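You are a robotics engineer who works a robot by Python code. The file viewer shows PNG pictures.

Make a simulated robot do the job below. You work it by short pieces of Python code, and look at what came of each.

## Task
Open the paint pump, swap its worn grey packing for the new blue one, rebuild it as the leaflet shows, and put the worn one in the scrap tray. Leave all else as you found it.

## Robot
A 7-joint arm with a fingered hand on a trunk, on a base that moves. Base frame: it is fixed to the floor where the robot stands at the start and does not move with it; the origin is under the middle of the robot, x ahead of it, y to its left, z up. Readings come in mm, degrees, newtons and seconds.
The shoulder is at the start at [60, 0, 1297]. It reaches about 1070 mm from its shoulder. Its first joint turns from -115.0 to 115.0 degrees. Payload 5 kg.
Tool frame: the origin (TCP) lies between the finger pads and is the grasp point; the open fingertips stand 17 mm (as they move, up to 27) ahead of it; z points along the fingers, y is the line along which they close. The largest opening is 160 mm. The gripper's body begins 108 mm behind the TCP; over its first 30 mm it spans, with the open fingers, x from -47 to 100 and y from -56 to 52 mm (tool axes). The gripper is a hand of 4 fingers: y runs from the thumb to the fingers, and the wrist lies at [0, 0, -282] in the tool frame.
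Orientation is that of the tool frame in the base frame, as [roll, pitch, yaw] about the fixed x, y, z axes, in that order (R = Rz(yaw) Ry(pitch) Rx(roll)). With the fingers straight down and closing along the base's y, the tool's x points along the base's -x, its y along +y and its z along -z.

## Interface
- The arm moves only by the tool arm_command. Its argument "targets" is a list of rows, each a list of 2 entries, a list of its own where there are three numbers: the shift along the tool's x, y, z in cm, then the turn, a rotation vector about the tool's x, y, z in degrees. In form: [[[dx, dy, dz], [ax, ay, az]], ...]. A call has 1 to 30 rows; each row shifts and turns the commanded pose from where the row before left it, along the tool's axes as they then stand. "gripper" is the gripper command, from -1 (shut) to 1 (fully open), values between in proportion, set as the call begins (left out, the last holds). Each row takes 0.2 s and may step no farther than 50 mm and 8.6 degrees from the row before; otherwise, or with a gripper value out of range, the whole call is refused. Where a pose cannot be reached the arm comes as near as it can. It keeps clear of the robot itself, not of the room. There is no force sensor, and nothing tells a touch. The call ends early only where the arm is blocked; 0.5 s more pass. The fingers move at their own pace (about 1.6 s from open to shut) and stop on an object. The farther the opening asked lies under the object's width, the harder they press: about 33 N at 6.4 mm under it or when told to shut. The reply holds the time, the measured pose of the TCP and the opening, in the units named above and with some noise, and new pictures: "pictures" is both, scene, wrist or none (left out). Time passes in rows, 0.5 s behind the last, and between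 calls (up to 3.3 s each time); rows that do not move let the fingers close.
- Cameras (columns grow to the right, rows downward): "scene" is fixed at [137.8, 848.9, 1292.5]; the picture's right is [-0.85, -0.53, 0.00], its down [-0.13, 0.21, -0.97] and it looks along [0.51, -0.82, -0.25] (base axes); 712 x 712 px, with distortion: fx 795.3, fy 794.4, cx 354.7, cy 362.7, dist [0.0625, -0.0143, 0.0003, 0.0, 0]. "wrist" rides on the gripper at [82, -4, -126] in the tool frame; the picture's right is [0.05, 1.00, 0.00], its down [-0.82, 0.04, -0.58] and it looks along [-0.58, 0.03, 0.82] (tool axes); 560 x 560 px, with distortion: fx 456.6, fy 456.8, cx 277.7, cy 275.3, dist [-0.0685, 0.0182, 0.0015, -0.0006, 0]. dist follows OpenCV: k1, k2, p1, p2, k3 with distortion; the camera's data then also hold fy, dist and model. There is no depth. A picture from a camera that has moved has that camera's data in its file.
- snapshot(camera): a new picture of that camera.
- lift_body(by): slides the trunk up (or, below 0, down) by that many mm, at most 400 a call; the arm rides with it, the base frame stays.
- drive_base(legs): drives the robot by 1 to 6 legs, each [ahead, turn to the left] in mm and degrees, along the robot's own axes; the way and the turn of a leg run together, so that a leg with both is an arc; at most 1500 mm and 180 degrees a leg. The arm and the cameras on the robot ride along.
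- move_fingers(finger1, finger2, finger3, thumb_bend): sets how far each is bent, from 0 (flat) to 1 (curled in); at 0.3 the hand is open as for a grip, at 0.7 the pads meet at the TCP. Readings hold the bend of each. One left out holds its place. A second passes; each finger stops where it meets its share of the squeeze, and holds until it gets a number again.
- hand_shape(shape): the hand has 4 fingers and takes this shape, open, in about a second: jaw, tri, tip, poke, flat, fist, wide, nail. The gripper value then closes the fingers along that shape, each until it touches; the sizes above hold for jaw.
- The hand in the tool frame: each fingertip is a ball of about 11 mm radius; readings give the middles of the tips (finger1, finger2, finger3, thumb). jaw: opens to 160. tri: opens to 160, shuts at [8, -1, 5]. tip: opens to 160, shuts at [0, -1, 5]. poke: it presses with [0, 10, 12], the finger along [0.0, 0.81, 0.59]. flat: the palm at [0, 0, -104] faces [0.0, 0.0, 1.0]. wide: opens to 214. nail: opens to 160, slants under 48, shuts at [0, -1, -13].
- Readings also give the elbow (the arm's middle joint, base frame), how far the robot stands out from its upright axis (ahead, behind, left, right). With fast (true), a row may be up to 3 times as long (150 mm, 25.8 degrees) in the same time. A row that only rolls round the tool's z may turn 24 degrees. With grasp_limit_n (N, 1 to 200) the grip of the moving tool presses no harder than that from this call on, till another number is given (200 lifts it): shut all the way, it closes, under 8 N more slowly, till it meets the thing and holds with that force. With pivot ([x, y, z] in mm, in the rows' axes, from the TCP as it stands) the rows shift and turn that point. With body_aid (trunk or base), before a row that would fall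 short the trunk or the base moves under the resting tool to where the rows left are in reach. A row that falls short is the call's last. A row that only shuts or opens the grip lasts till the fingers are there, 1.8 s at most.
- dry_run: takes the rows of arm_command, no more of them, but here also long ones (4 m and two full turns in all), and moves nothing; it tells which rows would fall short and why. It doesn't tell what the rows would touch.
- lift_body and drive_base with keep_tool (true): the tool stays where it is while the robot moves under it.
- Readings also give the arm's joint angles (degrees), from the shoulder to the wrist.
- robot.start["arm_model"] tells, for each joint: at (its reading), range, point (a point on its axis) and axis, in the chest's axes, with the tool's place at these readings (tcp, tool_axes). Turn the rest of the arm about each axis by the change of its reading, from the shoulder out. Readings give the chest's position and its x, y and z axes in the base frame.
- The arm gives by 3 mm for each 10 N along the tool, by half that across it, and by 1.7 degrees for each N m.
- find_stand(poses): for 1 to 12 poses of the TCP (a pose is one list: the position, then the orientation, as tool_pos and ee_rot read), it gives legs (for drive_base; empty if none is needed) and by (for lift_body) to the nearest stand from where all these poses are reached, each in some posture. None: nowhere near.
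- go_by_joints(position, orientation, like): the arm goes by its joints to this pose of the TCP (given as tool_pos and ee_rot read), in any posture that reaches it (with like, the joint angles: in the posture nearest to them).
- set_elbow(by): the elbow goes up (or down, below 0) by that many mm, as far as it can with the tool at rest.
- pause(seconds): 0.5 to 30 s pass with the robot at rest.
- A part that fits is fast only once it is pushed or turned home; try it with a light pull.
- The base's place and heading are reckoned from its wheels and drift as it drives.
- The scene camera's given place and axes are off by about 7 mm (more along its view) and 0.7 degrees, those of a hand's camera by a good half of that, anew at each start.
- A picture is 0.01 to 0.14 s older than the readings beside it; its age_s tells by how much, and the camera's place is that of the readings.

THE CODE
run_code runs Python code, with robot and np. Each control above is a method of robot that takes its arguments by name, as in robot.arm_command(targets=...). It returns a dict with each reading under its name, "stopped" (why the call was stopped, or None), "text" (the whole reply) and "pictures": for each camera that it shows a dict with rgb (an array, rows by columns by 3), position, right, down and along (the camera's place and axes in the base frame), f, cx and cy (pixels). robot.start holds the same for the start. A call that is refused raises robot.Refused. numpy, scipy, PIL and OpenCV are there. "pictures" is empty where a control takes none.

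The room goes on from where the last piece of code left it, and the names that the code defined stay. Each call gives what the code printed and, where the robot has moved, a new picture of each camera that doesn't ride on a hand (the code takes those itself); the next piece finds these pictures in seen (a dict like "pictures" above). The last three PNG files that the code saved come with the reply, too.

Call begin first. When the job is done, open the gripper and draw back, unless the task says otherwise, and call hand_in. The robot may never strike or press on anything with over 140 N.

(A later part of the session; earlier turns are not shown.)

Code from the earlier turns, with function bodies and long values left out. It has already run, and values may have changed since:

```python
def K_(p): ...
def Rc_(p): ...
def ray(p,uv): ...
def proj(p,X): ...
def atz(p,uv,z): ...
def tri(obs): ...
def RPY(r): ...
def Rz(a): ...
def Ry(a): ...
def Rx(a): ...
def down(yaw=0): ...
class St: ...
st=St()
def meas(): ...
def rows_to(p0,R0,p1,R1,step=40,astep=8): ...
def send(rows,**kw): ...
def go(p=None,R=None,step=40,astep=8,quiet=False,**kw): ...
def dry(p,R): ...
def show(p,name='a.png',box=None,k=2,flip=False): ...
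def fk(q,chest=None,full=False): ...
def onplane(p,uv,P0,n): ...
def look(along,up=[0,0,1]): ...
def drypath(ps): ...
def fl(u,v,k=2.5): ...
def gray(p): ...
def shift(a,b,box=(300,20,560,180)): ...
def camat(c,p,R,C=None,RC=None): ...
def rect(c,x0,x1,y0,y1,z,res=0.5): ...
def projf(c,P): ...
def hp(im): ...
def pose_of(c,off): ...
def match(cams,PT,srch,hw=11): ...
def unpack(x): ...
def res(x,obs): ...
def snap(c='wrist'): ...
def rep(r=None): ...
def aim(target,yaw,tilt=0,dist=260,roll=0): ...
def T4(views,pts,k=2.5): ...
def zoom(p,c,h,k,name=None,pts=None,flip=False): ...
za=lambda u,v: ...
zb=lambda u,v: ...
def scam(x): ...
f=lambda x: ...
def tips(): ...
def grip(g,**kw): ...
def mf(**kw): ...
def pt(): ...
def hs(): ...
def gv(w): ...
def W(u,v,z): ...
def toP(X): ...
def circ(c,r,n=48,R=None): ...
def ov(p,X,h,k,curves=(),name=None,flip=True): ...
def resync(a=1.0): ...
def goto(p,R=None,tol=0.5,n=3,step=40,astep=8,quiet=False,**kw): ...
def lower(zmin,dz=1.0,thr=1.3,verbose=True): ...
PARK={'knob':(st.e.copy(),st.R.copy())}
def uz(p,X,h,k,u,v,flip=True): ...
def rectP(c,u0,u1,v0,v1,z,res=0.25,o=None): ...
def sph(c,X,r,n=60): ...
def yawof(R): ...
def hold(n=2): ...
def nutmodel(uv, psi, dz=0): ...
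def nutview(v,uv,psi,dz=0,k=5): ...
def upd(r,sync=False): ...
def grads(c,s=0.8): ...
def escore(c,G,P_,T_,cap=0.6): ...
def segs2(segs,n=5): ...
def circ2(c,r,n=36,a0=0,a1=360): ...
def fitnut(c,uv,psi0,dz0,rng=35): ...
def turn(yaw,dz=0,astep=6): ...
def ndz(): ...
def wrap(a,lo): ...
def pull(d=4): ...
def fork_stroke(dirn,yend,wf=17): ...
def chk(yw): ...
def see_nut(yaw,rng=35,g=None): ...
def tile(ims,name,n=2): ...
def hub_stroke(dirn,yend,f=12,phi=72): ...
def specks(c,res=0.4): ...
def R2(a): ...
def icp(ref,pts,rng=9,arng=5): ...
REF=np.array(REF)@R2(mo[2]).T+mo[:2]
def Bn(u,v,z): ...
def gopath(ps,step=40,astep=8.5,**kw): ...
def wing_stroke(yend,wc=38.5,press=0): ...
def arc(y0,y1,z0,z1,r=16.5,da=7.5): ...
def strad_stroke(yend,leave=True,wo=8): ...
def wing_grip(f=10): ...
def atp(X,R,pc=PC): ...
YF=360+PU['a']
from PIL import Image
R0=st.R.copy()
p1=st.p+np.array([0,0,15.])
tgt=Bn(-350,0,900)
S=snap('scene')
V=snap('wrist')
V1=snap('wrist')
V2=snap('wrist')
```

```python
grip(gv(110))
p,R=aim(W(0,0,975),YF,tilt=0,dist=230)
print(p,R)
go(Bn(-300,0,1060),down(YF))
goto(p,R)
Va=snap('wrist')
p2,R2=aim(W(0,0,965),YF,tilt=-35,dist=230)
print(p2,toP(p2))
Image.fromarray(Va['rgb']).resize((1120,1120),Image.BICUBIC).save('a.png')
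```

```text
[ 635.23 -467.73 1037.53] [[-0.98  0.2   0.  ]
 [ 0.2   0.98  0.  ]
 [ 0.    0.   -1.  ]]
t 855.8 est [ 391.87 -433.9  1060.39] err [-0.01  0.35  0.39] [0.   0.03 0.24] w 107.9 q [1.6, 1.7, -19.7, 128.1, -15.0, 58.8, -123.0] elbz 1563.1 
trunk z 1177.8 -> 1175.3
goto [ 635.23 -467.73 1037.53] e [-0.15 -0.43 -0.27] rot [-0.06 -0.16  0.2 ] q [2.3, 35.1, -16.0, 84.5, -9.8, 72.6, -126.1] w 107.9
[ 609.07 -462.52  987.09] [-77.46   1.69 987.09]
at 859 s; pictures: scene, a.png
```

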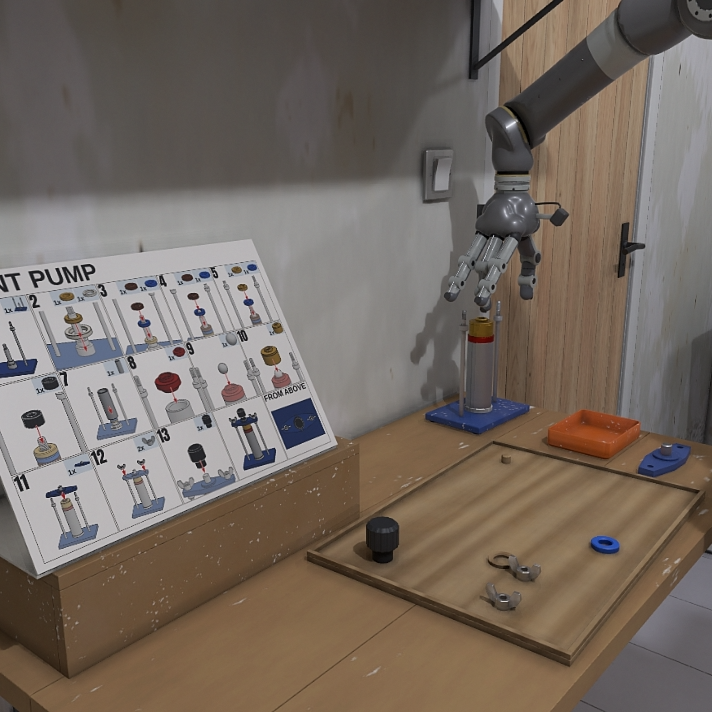

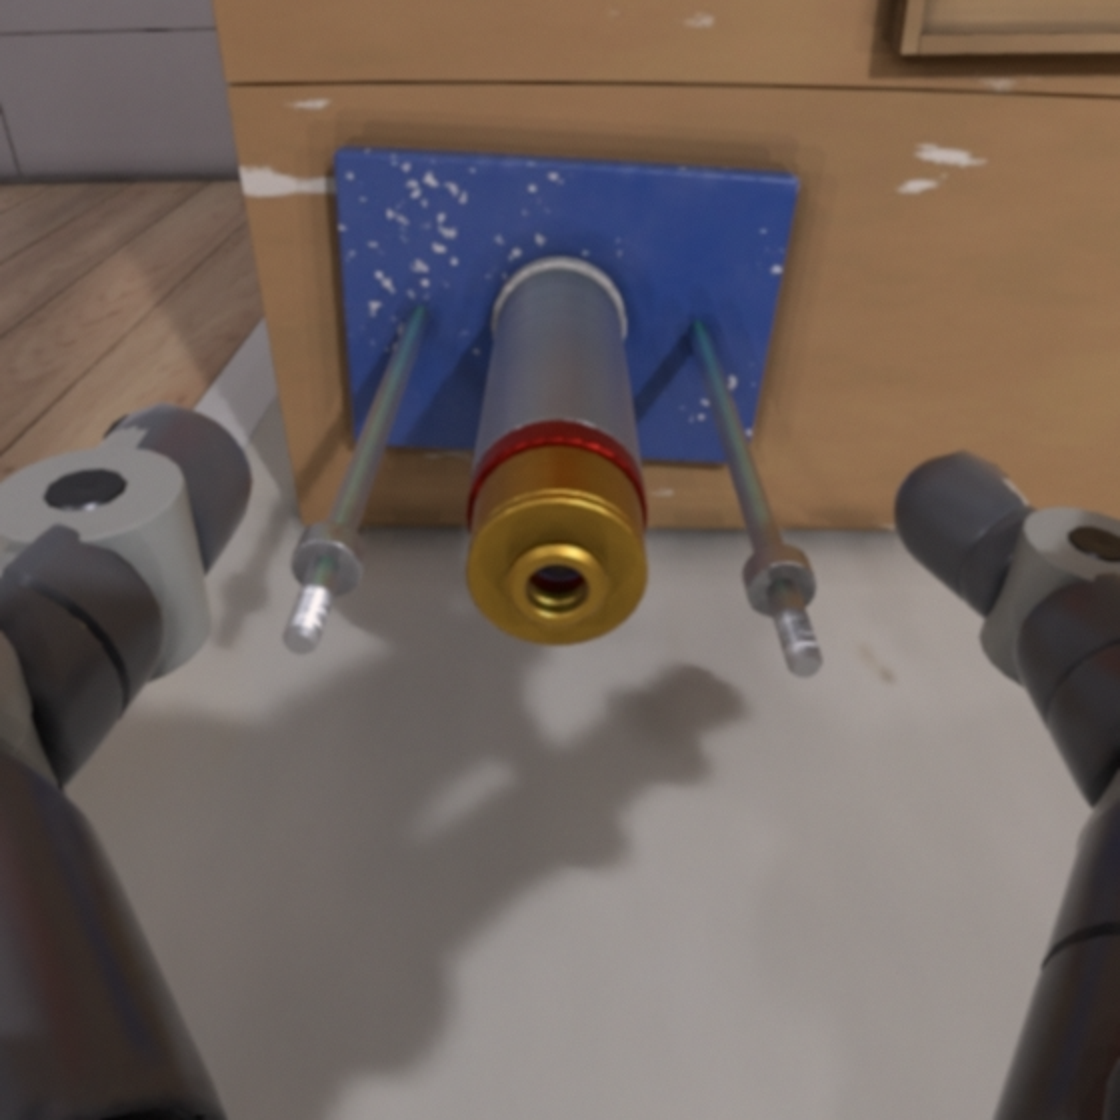

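```python
try:
    print('icp',icp(REF,specks(Va),6,4))
except Exception as e: print(e)
p2,R2=aim(W(0,0,965),YF,tilt=-45,dist=240)
print(toP(p2))
goto(p2,R2)
Vb=snap('wrist')
def cyl(r,z,u=0,v=0): return circ(W(u,v,z),r)
cur=[cyl(22,984),cyl(22,962),cyl(24,961.5),cyl(24,951),cyl(11,987),cyl(7.5,986.5,0,55),cyl(7.5,986.5,0,-55),cyl(4,1012.6,0,55),cyl(4,1012.6,0,-55)]
ims=[ov(Va,W(0,0,975),110,4,cur),ov(Vb,W(0,0,975),110,4,cur)]
tile(ims,'a.png',2)
Image.fromarray(Vb['rgb'][::-1,::-1]).resize((1120,1120),Image.BICUBIC).save('b.png')
```

```text
'numpy.ndarray' object is not callable
[-89.96   1.46 975.09]
trunk z 1175.7 -> 1177.4
goto [ 596.76 -460.31  975.09] e [-0.06  0.81 -0.86] rot [-0.1  -0.19  0.2 ] q [65.4, 34.6, 51.9, 133.6, 30.7, -26.1, -134.6] w 107.9
at 863 s; pictures: scene, a.png, b.png
```

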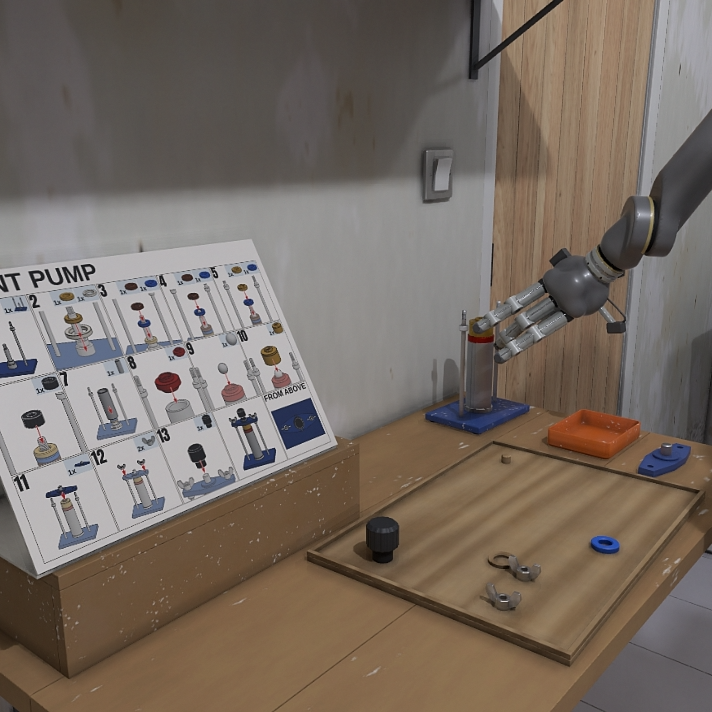

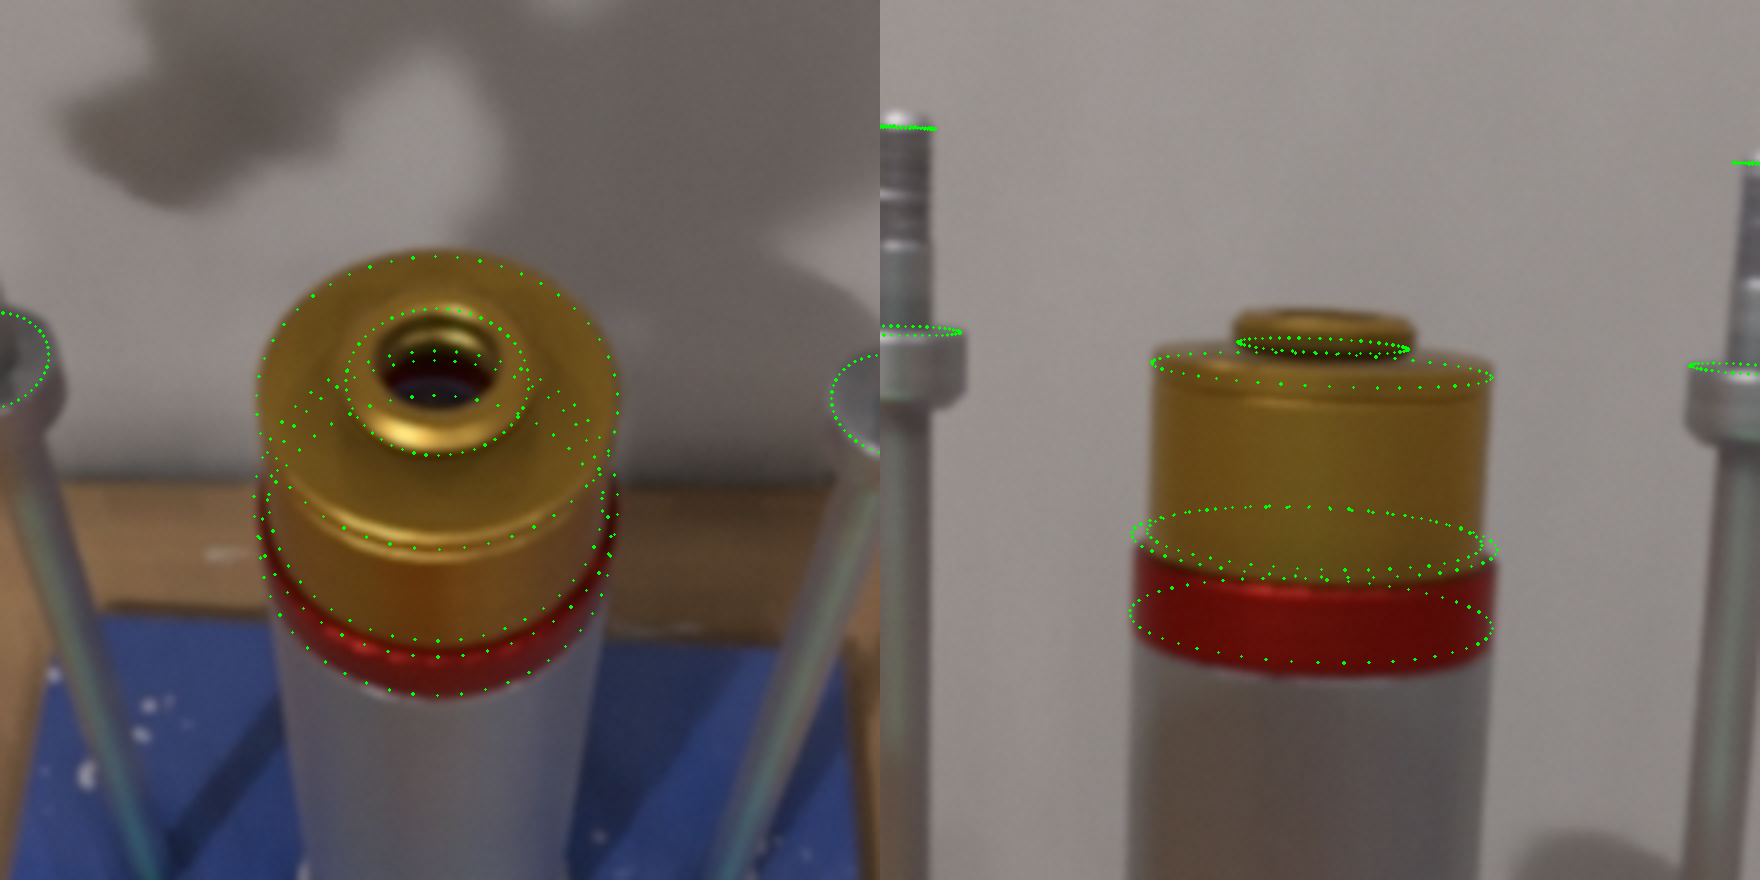

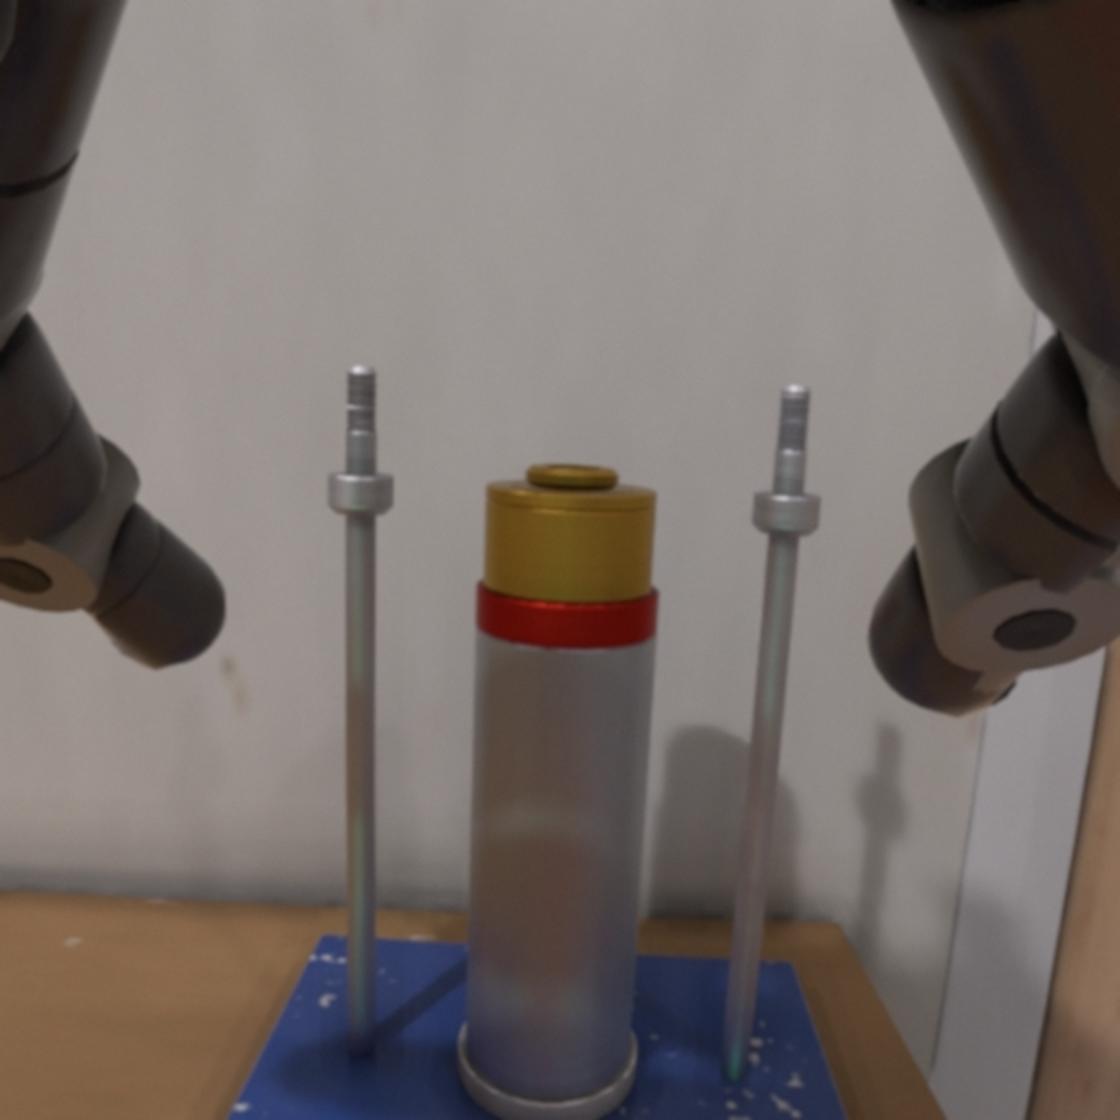

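```python
import types
def check_globals():
    bad=set()
    for n,f in list(globals().items()):
        if isinstance(f,types.FunctionType):
            def names(c):
                s=set(c.co_names)
                for k in c.co_consts:
                    if isinstance(k,types.CodeType): s|=names(k)
                return s
            for m in names(f.__code__):
                if m in globals() and len(m)<=3 and not callable(globals()[m]) and not isinstance(globals()[m],types.ModuleType): bad.add((n,m))
    return sorted(bad)
print(check_globals())
def R2(a):
    a=np.radians(a); return np.array([[np.cos(a),-np.sin(a)],[np.sin(a),np.cos(a)]])
try:
    print('icp',icp(REF,specks(Va),6,4))
except Exception as e: print(e)
Rc=down(35)@Rx(-2.4)
go(W(-90,0,1060),down(YF))
grip(gv(62))
goto(atp(W(0,0,1050),Rc),Rc)
Vc=snap('wrist')
cur=[cyl(22,986),cyl(22,960),cyl(24,960),cyl(24,949.5),cyl(11.5,991),cyl(7.5,986.5,0,55),cyl(7.5,986.5,0,-55),cyl(4,1013,0,55),cyl(4,1013,0,-55)]
ov(Vc,W(0,0,975),140,4,cur,'a.png')
```

```text
[('Bn', 'PU0'), ('TL', 'st'), ('W', 'PU'), ('_upd0', 'R'), ('_upd0', 'p'), ('_upd0', 'st'), ('aim', 'HE'), ('arc', 'NUT'), ('camat', 'HE'), ('camat', 'T'), ('circ', 'T'), ('down', 'RD'), ('dry', 'R'), ('dry', 'p'), ('dry', 'st'), ('drypath', 'R'), ('drypath', 'p'), ('drypath', 'st'), ('f', 'T'), ('fitnut', 'HP'), ('fitnut', 'HT'), ('fitnut', 'T'), ('fitnut', 'WP'), ('fitnut', 'WT'), ('fitnut', 'x'), ('fk', 'AM'), ('fk', 'T'), ('fk', 'st'), ('fork_stroke', 'NUT'), ('fork_stroke', 'p'), ('fork_stroke', 'st'), ('go', 'R'), ('go', 'p'), ('go', 'st'), ('gopath', 'R'), ('gopath', 'p'), ('gopath', 'st'), ('goto', 'R'), ('goto', 'T'), ('goto', 'st'), ('hs', 'T'), ('hs', 'ims'), ('hs', 'st'), ('hs', 'wi'), ('hub_stroke', 'NUT'), ('hub_stroke', 'p'), ('hub_stroke',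 'st'), ('icp', 'R2'), ('icp', 'T'), ('icp', 'x'), ('look', 'T'), ('lower', 'p'), ('lower', 'st'), ('meas', 'st'), ('minimize', 'x'), ('ndz', 'NUT'), ('nutcv', 'PU'), ('proj', 'T'), ('projf', 'T'), ('pt', 'st'), ('pull', 'p'), ('pull', 'st'), ('ray', 'T'), ('rectP', 'PU'), ('rectP', 'T'), ('rep', 'R'), ('rep', 'T'), ('rep', 'p'), ('rep', 'st'), ('res', 'CAL'), ('res', 'PT'), ('res', 'T'), ('resync', 'p'), ('resync', 'st'), ('rows_to', 'T'), ('scam', 'S0'), ('see_nut', 'NUT'), ('snap', 'R'), ('snap', 'SC'), ('snap', 'p'), ('snap', 'st'), ('strad_stroke', 'NUT'), ('strad_stroke', 'p'), ('strad_stroke', 'st'), ('tips', 'st'), ('toP', 'PU'), ('turn', 'R'), ('turn', 'p'), ('turn', 'st'), ('unpack', 'C0'), ('unpack', 'CAL'), ('unpack', 'M'), ('unpack', 'N'), ('unpack', 'RC0'), ('upd', 'CH'), ('upd', 'LOG'), ('upd', 'R'), ('upd', 'p'), ('upd', 'st'), ('wing_grip', 'NUT'), ('wing_grip', 'st'), ('wing_stroke', 'NUT'), ('wing_stroke', 'p'), ('wing_stroke', 'st')]
icp (array([ 0.1 , -0.18,  0.01]), 46)
t 865.7 est [ 597.87 -460.14 1061.19] err [1.43 1.59 1.19] [-0.27 -0.48  0.46] w 107.9 q [-5.0, 29.4, -25.3, 92.2, -6.0, 71.7, -129.8] elbz 1499.5 
goto [ 684.14 -478.47 1054.85] e [0.77 0.83 0.24] rot [ 0.01 -0.08  0.04] q [10.6, 42.8, -4.6, 67.4, -20.0, 85.3, -171.9] w 62.3
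at 871 s; pictures: scene, a.png
```

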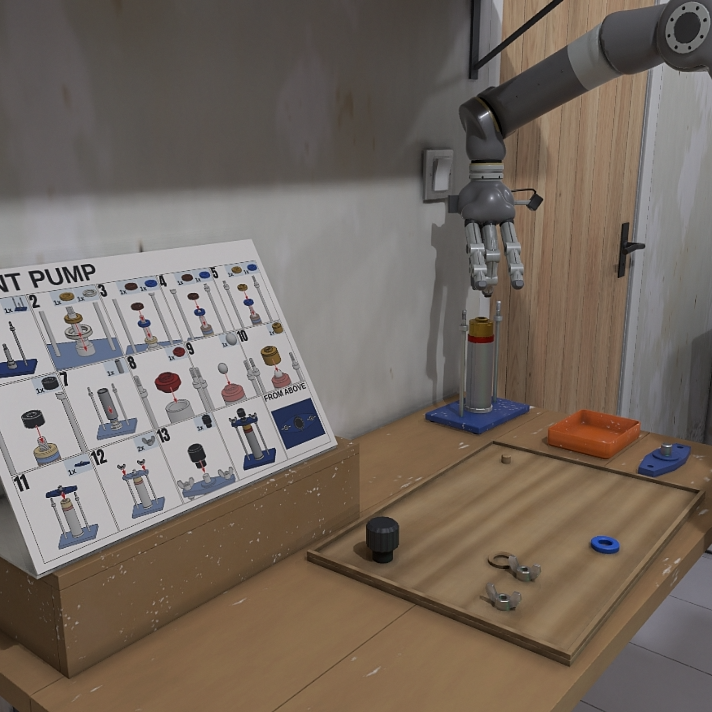

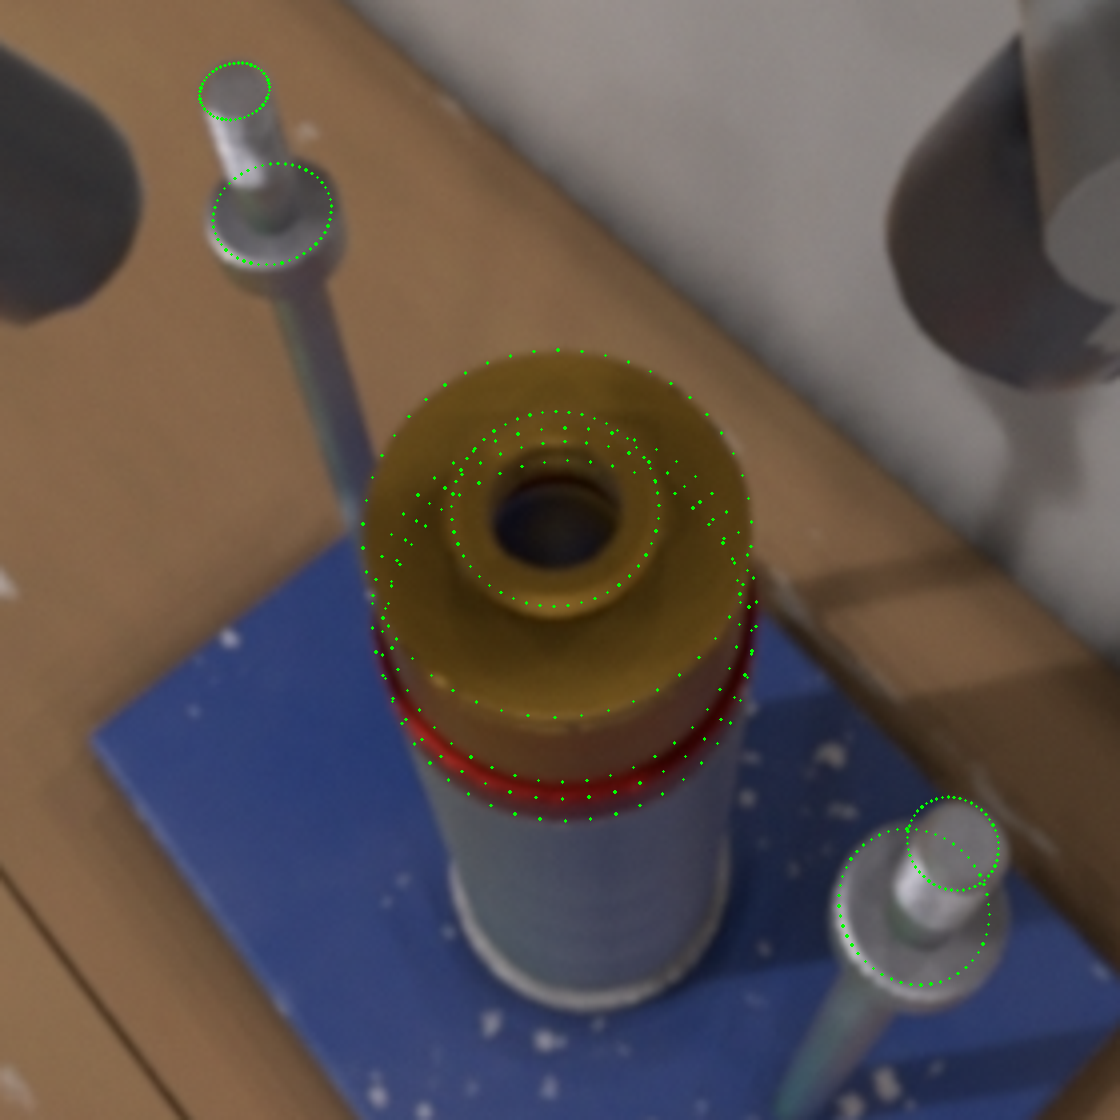

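```python
Rc=down(32)@Rx(-2.4)
goto(atp(W(0,0,1000),Rc),Rc,step=20)
goto(atp(W(0,0,975),Rc),Rc,step=10)
V1=snap('wrist'); S1=snap('scene')
print(tips())
im1=ov(V1,W(0,0,975),200,2,cur); im2=ov(S1,W(0,0,985),60,7,[],flip=False)
tile([im1,im2],'a.png',2)
```

```text
goto [ 684.18 -478.44 1004.85] e [ 0.85 -0.56  1.16] rot [0.01 0.01 0.53] q [10.9, 45.4, -4.2, 70.2, -17.4, 78.5, -167.2] w 62.3
goto [ 684.18 -478.44  979.85] e [ 0.09  0.29 -0.1 ] rot [0.02 0.09 0.6 ] q [11.1, 46.9, -3.7, 71.5, -16.4, 75.1, -166.0] w 62.3
[[ 30.9 125.7 -14.9]
 [ -0.1  42.4   5.2]
 [-30.2 125.5 -15.3]
 [ -0.1 -44.1   4.3]]
Traceback (most recent call last):
  File "code85", line 7, in <module>
    tile([im1,im2],'a.png',2)
    ~~~~^^^^^^^^^^^^^^^^^^^^^
  File "code59", line 5, in tile
    im=Image.fromarray(np.vstack([np.hstack(ims[j:j+n]) for j in range(0,len(ims),n)]))
                                  ~~~~~~~~~^^^^^^^^^^^^
ValueError: all the input array dimensions except for the concatenation axis must match exactly, but along dimension 0, the array at index 0 has size 800 and the array at index 1 has size 840
at 875 s; pictures: scene
```

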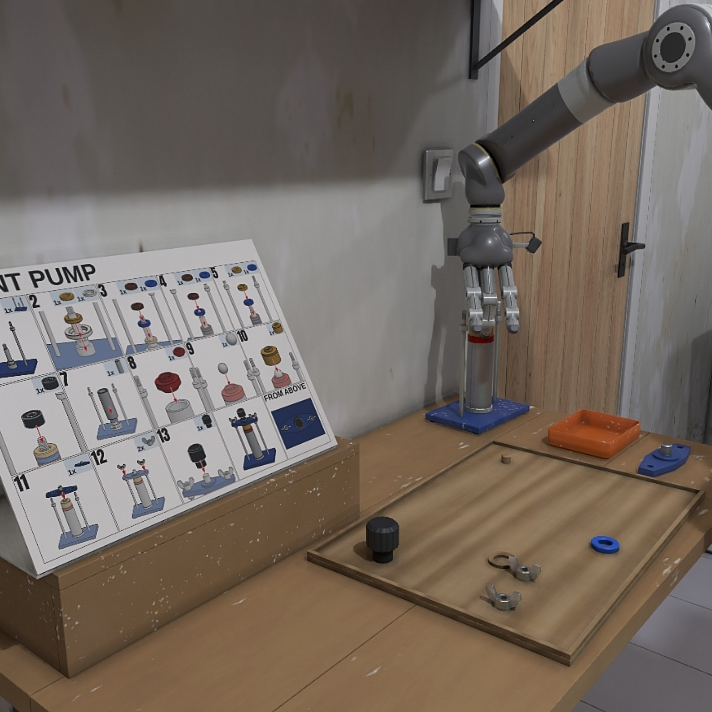

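```python
def tile(ims,name='a.png',n=2):
    ims=[np.asarray(i)[...,:3] for i in ims]
    H=max(i.shape[0] for i in ims); Wd=max(i.shape[1] for i in ims)
    ims=[np.pad(i,((0,H-i.shape[0]),(0,Wd-i.shape[1]),(0,0))) for i in ims]
    while len(ims)%n: ims.append(np.zeros_like(ims[0]))
    im=Image.fromarray(np.vstack([np.hstack(ims[j:j+n]) for j in range(0,len(ims),n)]).astype(np.uint8))
    s=1900/max(im.size)
    if s<1: im=im.resize((int(im.size[0]*s),int(im.size[1]*s)),Image.LANCZOS)
    im.save(name)
grip(-1,grasp_limit_n=10); hold(3); rep(); print(tips())
V2=snap('wrist')
tile([im1,ov(V2,W(0,0,975),200,2,cur)],'a.png',2)
```

```text
t 877.3 est [ 684.   -478.16  979.14] err [-0.18  0.28 -0.7 ] [0.02 0.08 0.63] w 38.1 q [11.1, 46.9, -3.7, 71.6, -16.4, 75.0, -166.0] elbz 1413.1 
[[ 29.9  96.3   1.8]
 [  0.   28.3   5.1]
 [-30.3  96.2   4.1]
 [ -0.4 -32.2   4. ]]
at 877 s; pictures: scene, a.png
```

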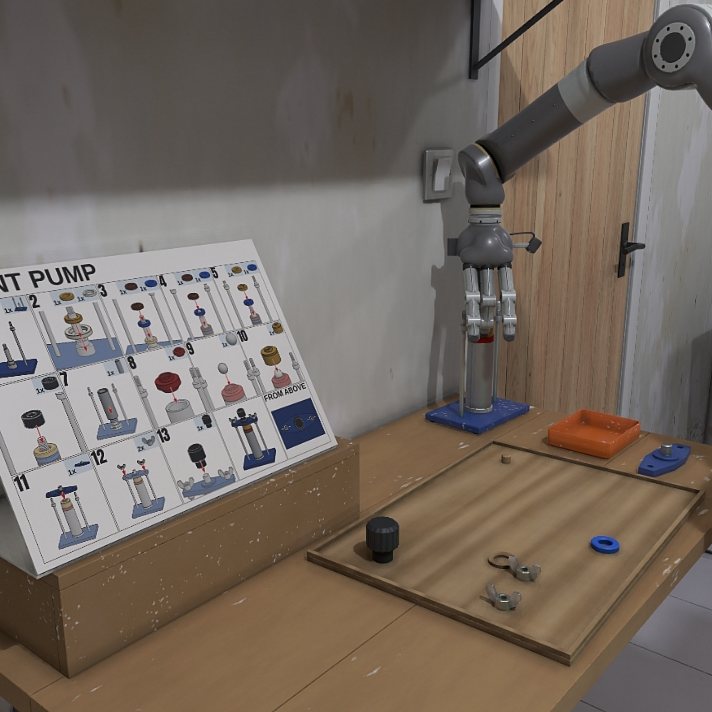

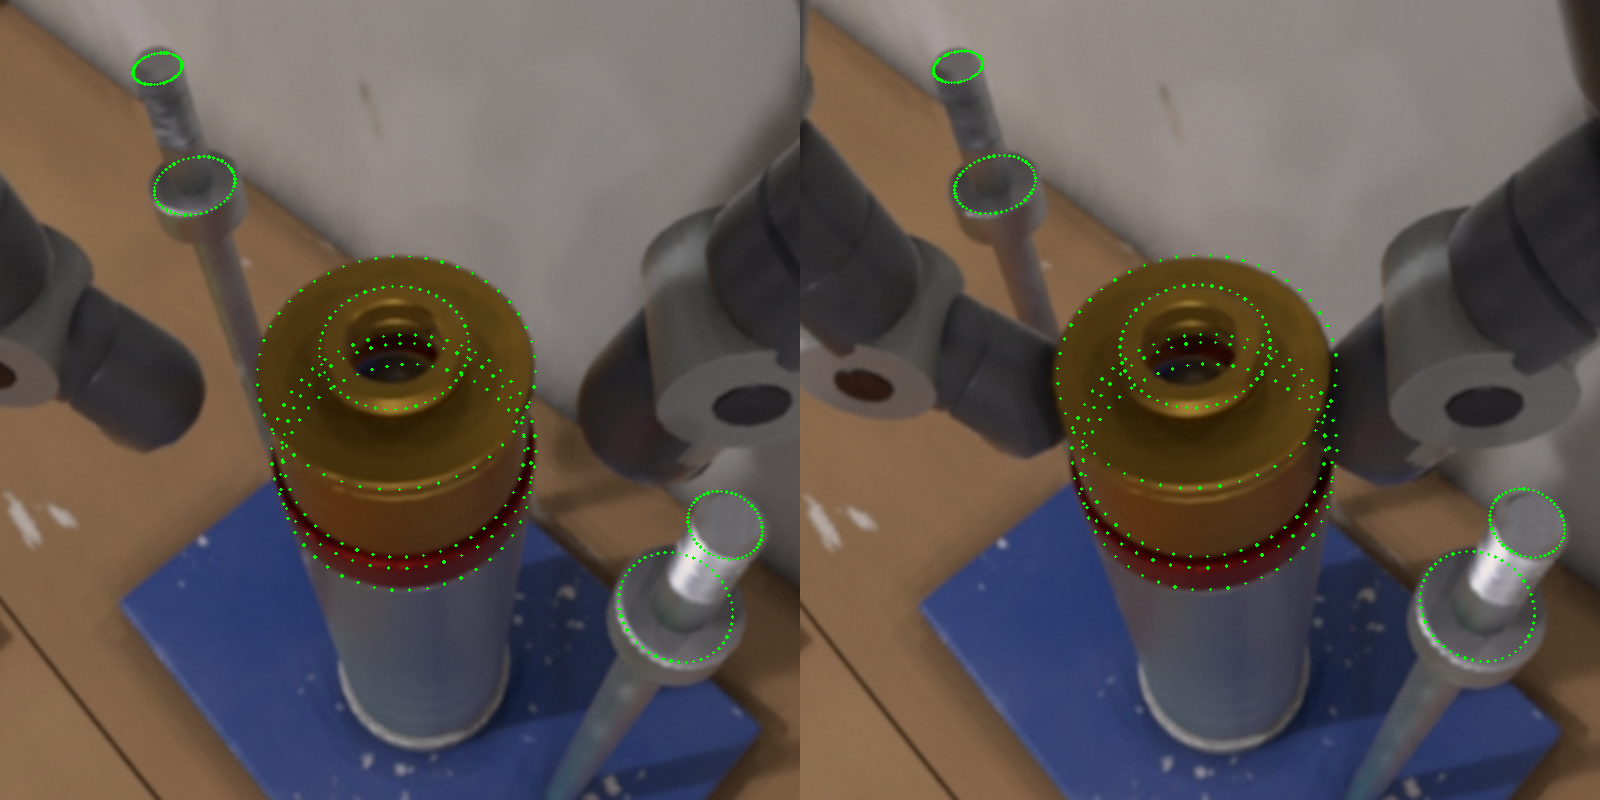

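```python
V_cage_seat=V2; GR={}
GR['cage']=(st.e.copy(),st.eR.copy(),st.p.copy(),Rc.copy())
pb=st.p.copy(); ims=[]
for dz in [3,7,15,32]:
    go(pb+np.array([0,0,dz]),Rc,step=3)
    V=snap('wrist'); ims.append(ov(V,W(0,0,975+dz),150,2,[cyl(22,986+dz),cyl(24,960),cyl(24,949.5)]))
    ims.append(ov(snap('scene'),W(0,0,975),50,6,[],flip=False))
tile([ims[i] for i in [0,2,4,6,1,3,5,7]],'a.png',4)
```

```text
t 877.9 est [ 684.18 -478.63  981.6 ] err [-0.   -0.19 -1.24] [0.02 0.04 0.57] w 38.0 q [11.2, 46.8, -3.7, 71.4, -16.5, 75.3, -166.1] elbz 1415.0 
t 878.7 est [ 684.51 -478.28  987.02] err [0.33 0.17 0.17] [0.01 0.06 0.58] w 38.0 q [11.1, 46.5, -3.7, 71.1, -16.8, 76.1, -166.3] elbz 1414.3 
t 879.7 est [ 684.16 -478.    993.79] err [-0.02  0.44 -1.05] [0.03 0.01 0.06] w 38.0 q [11.1, 45.9, -3.8, 71.1, -17.0, 76.8, -166.1] elbz 1418.8 
t 881.2 est [ 684.7  -479.63 1011.22] err [ 0.52 -1.19 -0.63] [-0.01 -0.03  0.07] w 38.0 q [11.2, 45.1, -3.8, 69.9, -18.0, 79.2, -166.9] elbz 1423.1
at 881 s; pictures: scene, a.png
```

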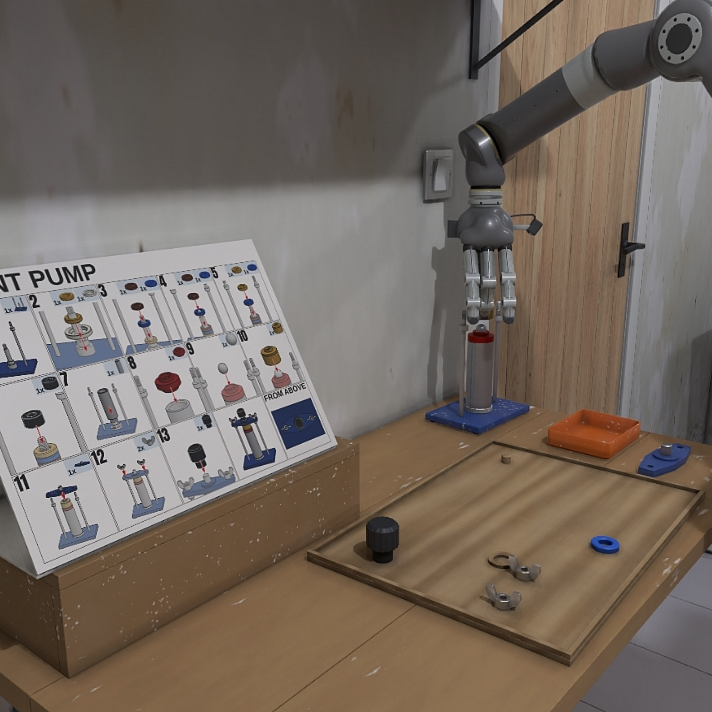

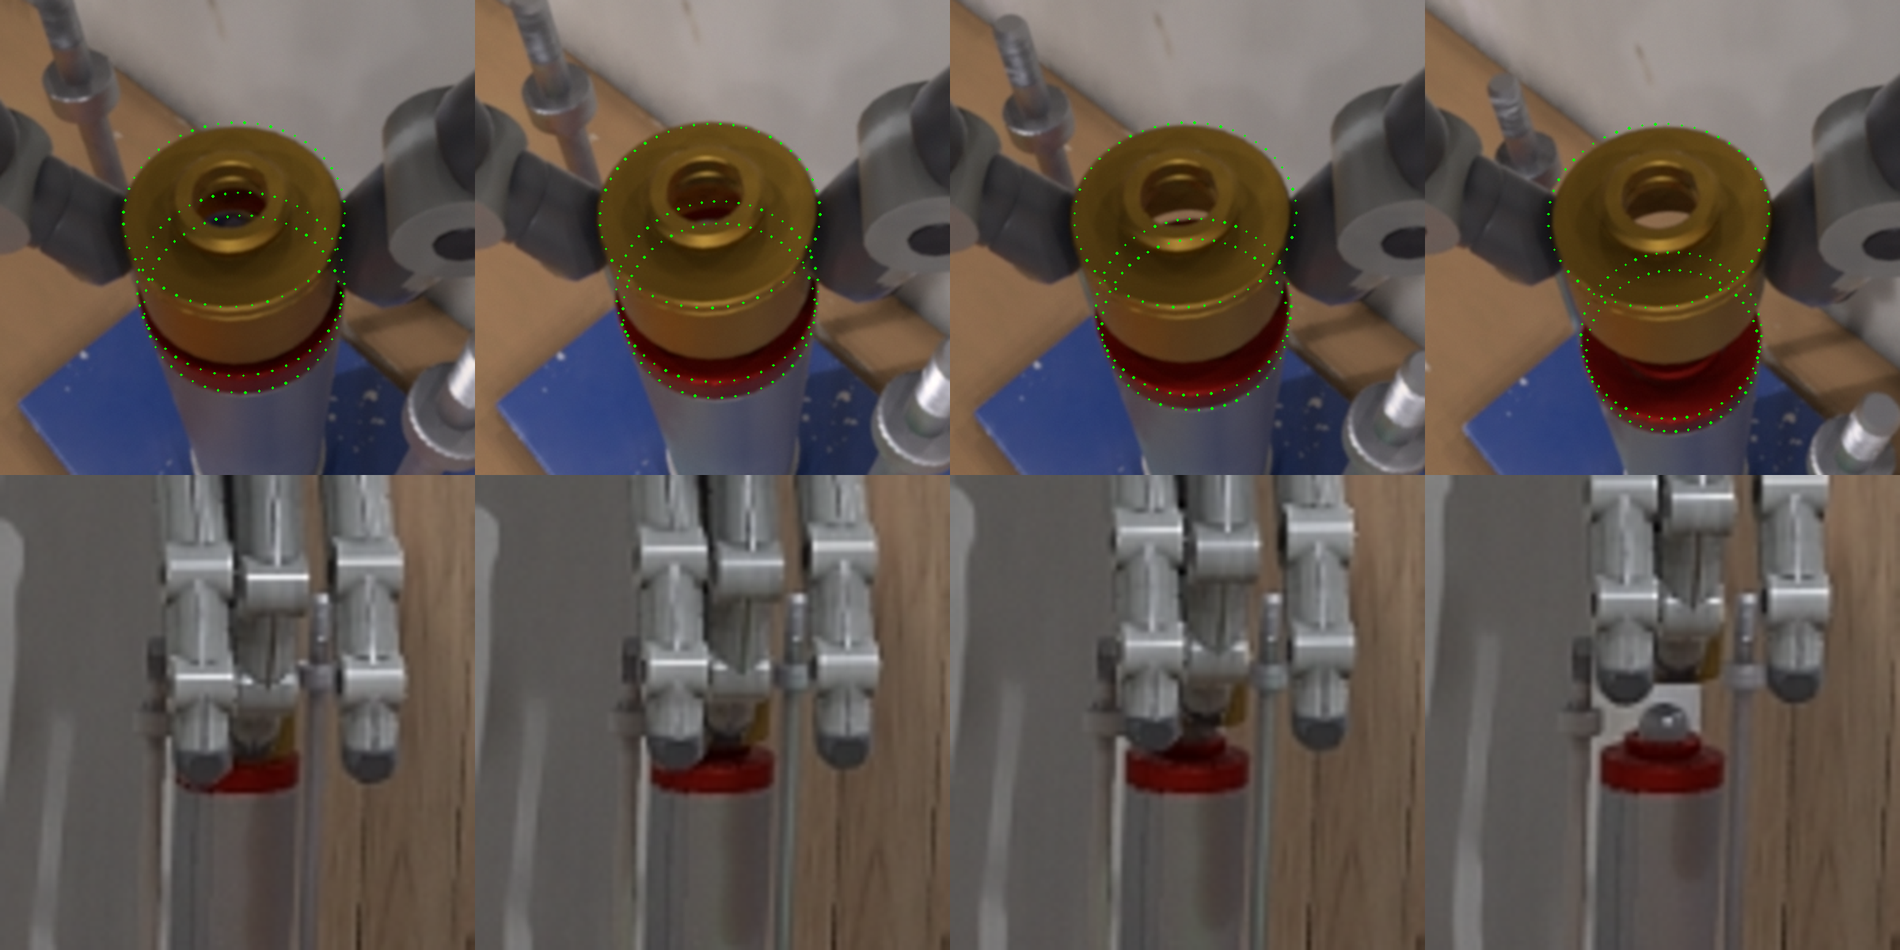

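```python
go(pb+np.array([0,0,80]),Rc,step=15)
Rp=down(0)@Rx(-2.4)
ps=[(W(-100,0,1060),Rc),(Bn(-300,300,1040),Rp),(Bn(-390,680,960),Rp),(Bn(-390,680,880),Rp)]
print(drypath(ps))
gopath(ps,step=30); rep()
V=snap('wrist'); Image.fromarray(V['rgb']).save('a.png')
```

```text
t 882.4 est [ 684.39 -478.74 1060.55] err [ 0.21 -0.3   0.71] [ 0.06 -0.06  0.11] w 38.0 q [11.2, 42.5, -3.8, 67.1, -20.7, 86.0, -169.1] elbz 1434.7 
every row is in reach

True
trunk z 1177.2 -> 1175.8
t 889.9 est [399.39 249.69 876.89] err [-2.79 -1.91 -3.11] [ 0.13 -0.11  0.37] w 38.0 q [-54.6, 46.2, 10.3, 91.0, -21.8, 48.3, -41.2] elbz 1417.0
at 890 s; pictures: scene, a.png
```

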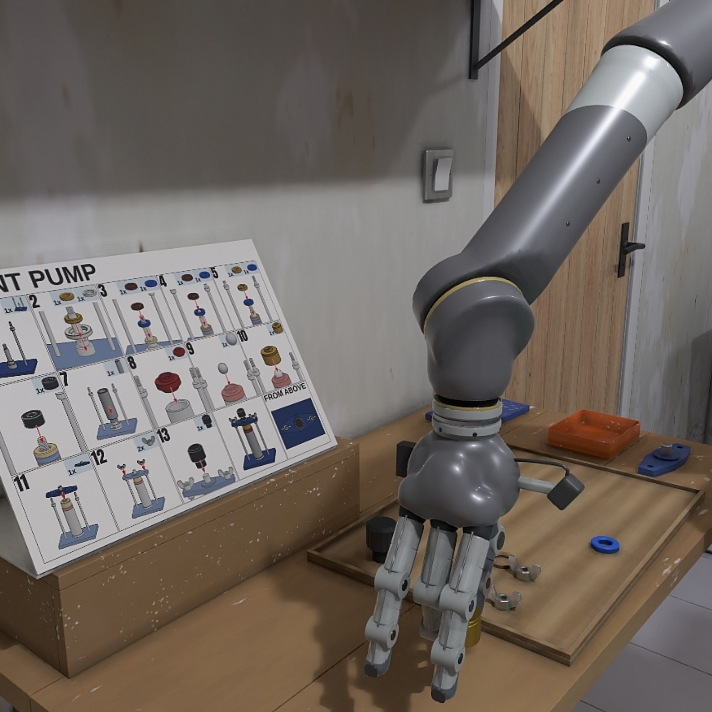

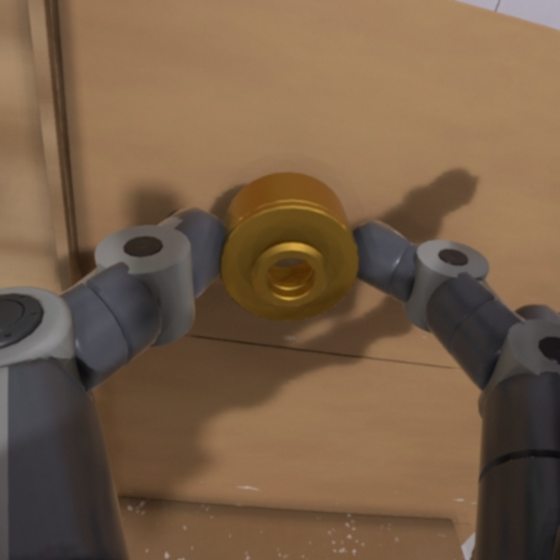

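```python
goto(Bn(-390,680,826),Rp,step=15)
lower(816,dz=1.0,thr=1.5)
S=snap('scene'); V=snap('wrist')
tile([ov(S,Bn(-390,690,815),70,6,[],flip=False),ov(V,pt(),140,3,[])],'a.png',2)
rep()
```

```text
goto [402.18 251.6  826.  ] e [0.92 0.06 0.52] rot [ 0.16 -0.09  0.24] q [-54.8, 51.7, 9.8, 89.4, -21.6, 43.7, -39.3] w 37.5
[(825.0, 825.7, 0.1, 0.4), (824.0, 824.4, 0.1, 0.3), (823.0, 823.5, 0.4, 0.9), (822.0, 822.1, -0.1, 0.4), (821.0, 821.4, 0.2, 0.8), (820.0, 821.4, 0.8, 0.3), (819.0, 819.8, -0.7, 0.2), (818.0, 819.8, -0.1, 0.8), (817.0, 819.5, -0.6, 0.7)] w 37.5
37.5 tip [0.27, 0.61, 0.27, 0.6] [[30.1, 93.7, 4.7], [0.0, 28.3, 5.1], [-29.5, 94.8, 5.2], [-0.4, -32.2, 4.0]]
Traceback (most recent call last):
  File "code89", line 4, in <module>
    tile([ov(S,Bn(-390,690,815),70,6,[],flip=False),ov(V,pt(),140,3,[])],'a.png',2)
                                                    ~~^^^^^^^^^^^^^^^^^
  File "code32", line 14, in ov
    return zoom(p,projf(p,X),h,k,name,pts,flip)
  File "code28", line 8, in zoom
    x0,y0=int(round(c[0]-h)),int(round(c[1]-h))
              ~~~~~^^^^^^^^
ValueError: cannot convert float NaN to integer
at 897 s; pictures: scene
```

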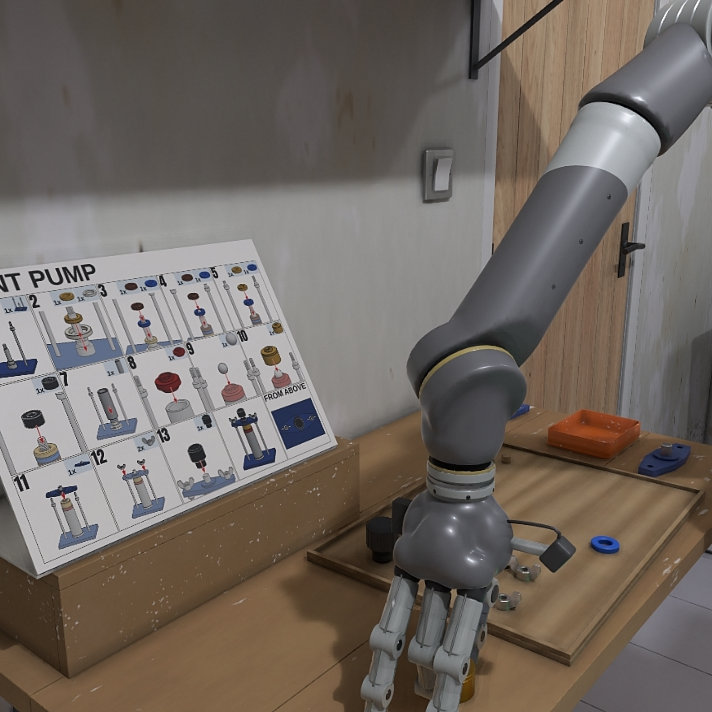

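```python
go(Bn(-390,680,819.8),Rp,quiet=True)
PARK['cage']=(st.e.copy(),Rp.copy())
V0=snap('wrist')
grip(gv(66)); hold(2)
V1=snap('wrist')
go(st.p+np.array([0,0,70]),Rp,step=15)
V2=snap('wrist')
tile([V0['rgb'],V1['rgb'],V2['rgb']],'a.png',3)
```

```text
t 900.9 est [403.27 251.37 890.69] err [ 1.09 -0.23  0.89] [ 0.03 -0.07  0.26] w 64.5 q [-54.1, 45.3, 10.8, 90.2, -22.5, 50.4, -41.8] elbz 1421.1
at 901 s; pictures: scene, a.png
```

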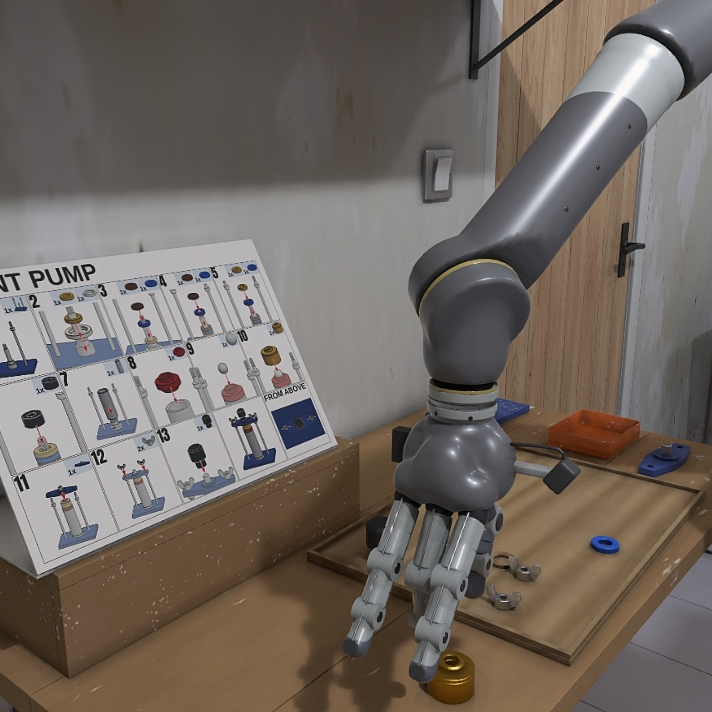

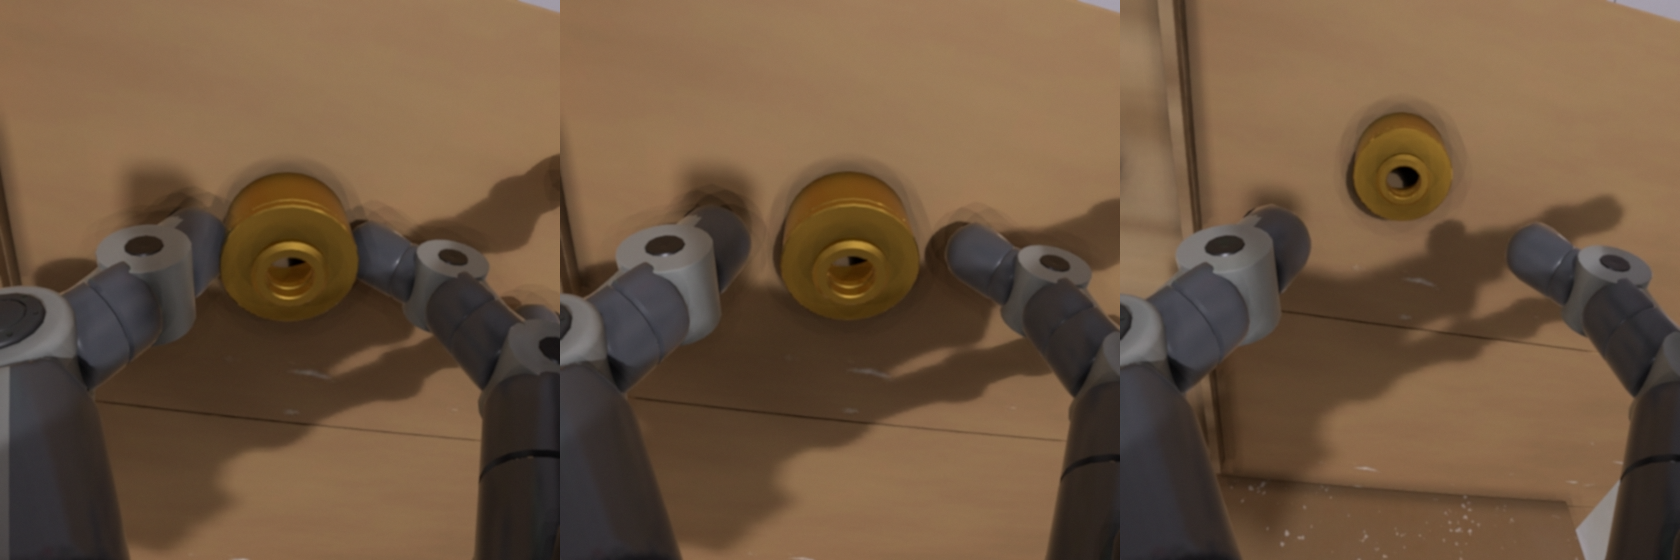

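```python
grip(gv(68))
gopath([(Bn(-390,680,1000),Rp),(Bn(-300,300,1060),Rp),(W(-100,0,1060),Rc)],step=40)
goto(atp(W(0,0,1040),Rc),Rc)
V=snap('wrist'); S=snap('scene')
print('icp',icp(REF,specks(V),6,4))
cur=[cyl(24,960),cyl(24,949.5),cyl(15,965),cyl(7.5,986.5,0,55),cyl(7.5,986.5,0,-55),cyl(4,1013,0,55),cyl(4,1013,0,-55),cyl(26,821)]
tile([ov(V,W(0,0,960),110,4,cur),ov(S,W(0,0,960),44,10,[],flip=False)],'a.png',2)
```

```text
goto [ 684.18 -478.44 1044.85] e [-0.98 -0.22 -0.02] rot [-0.08 -0.25  0.19] q [9.8, 42.9, -6.2, 68.7, -18.0, 83.4, -169.3] w 67.1
icp (array([-0.86, -0.24,  0.04]), 26)
at 909 s; pictures: scene, a.png
```

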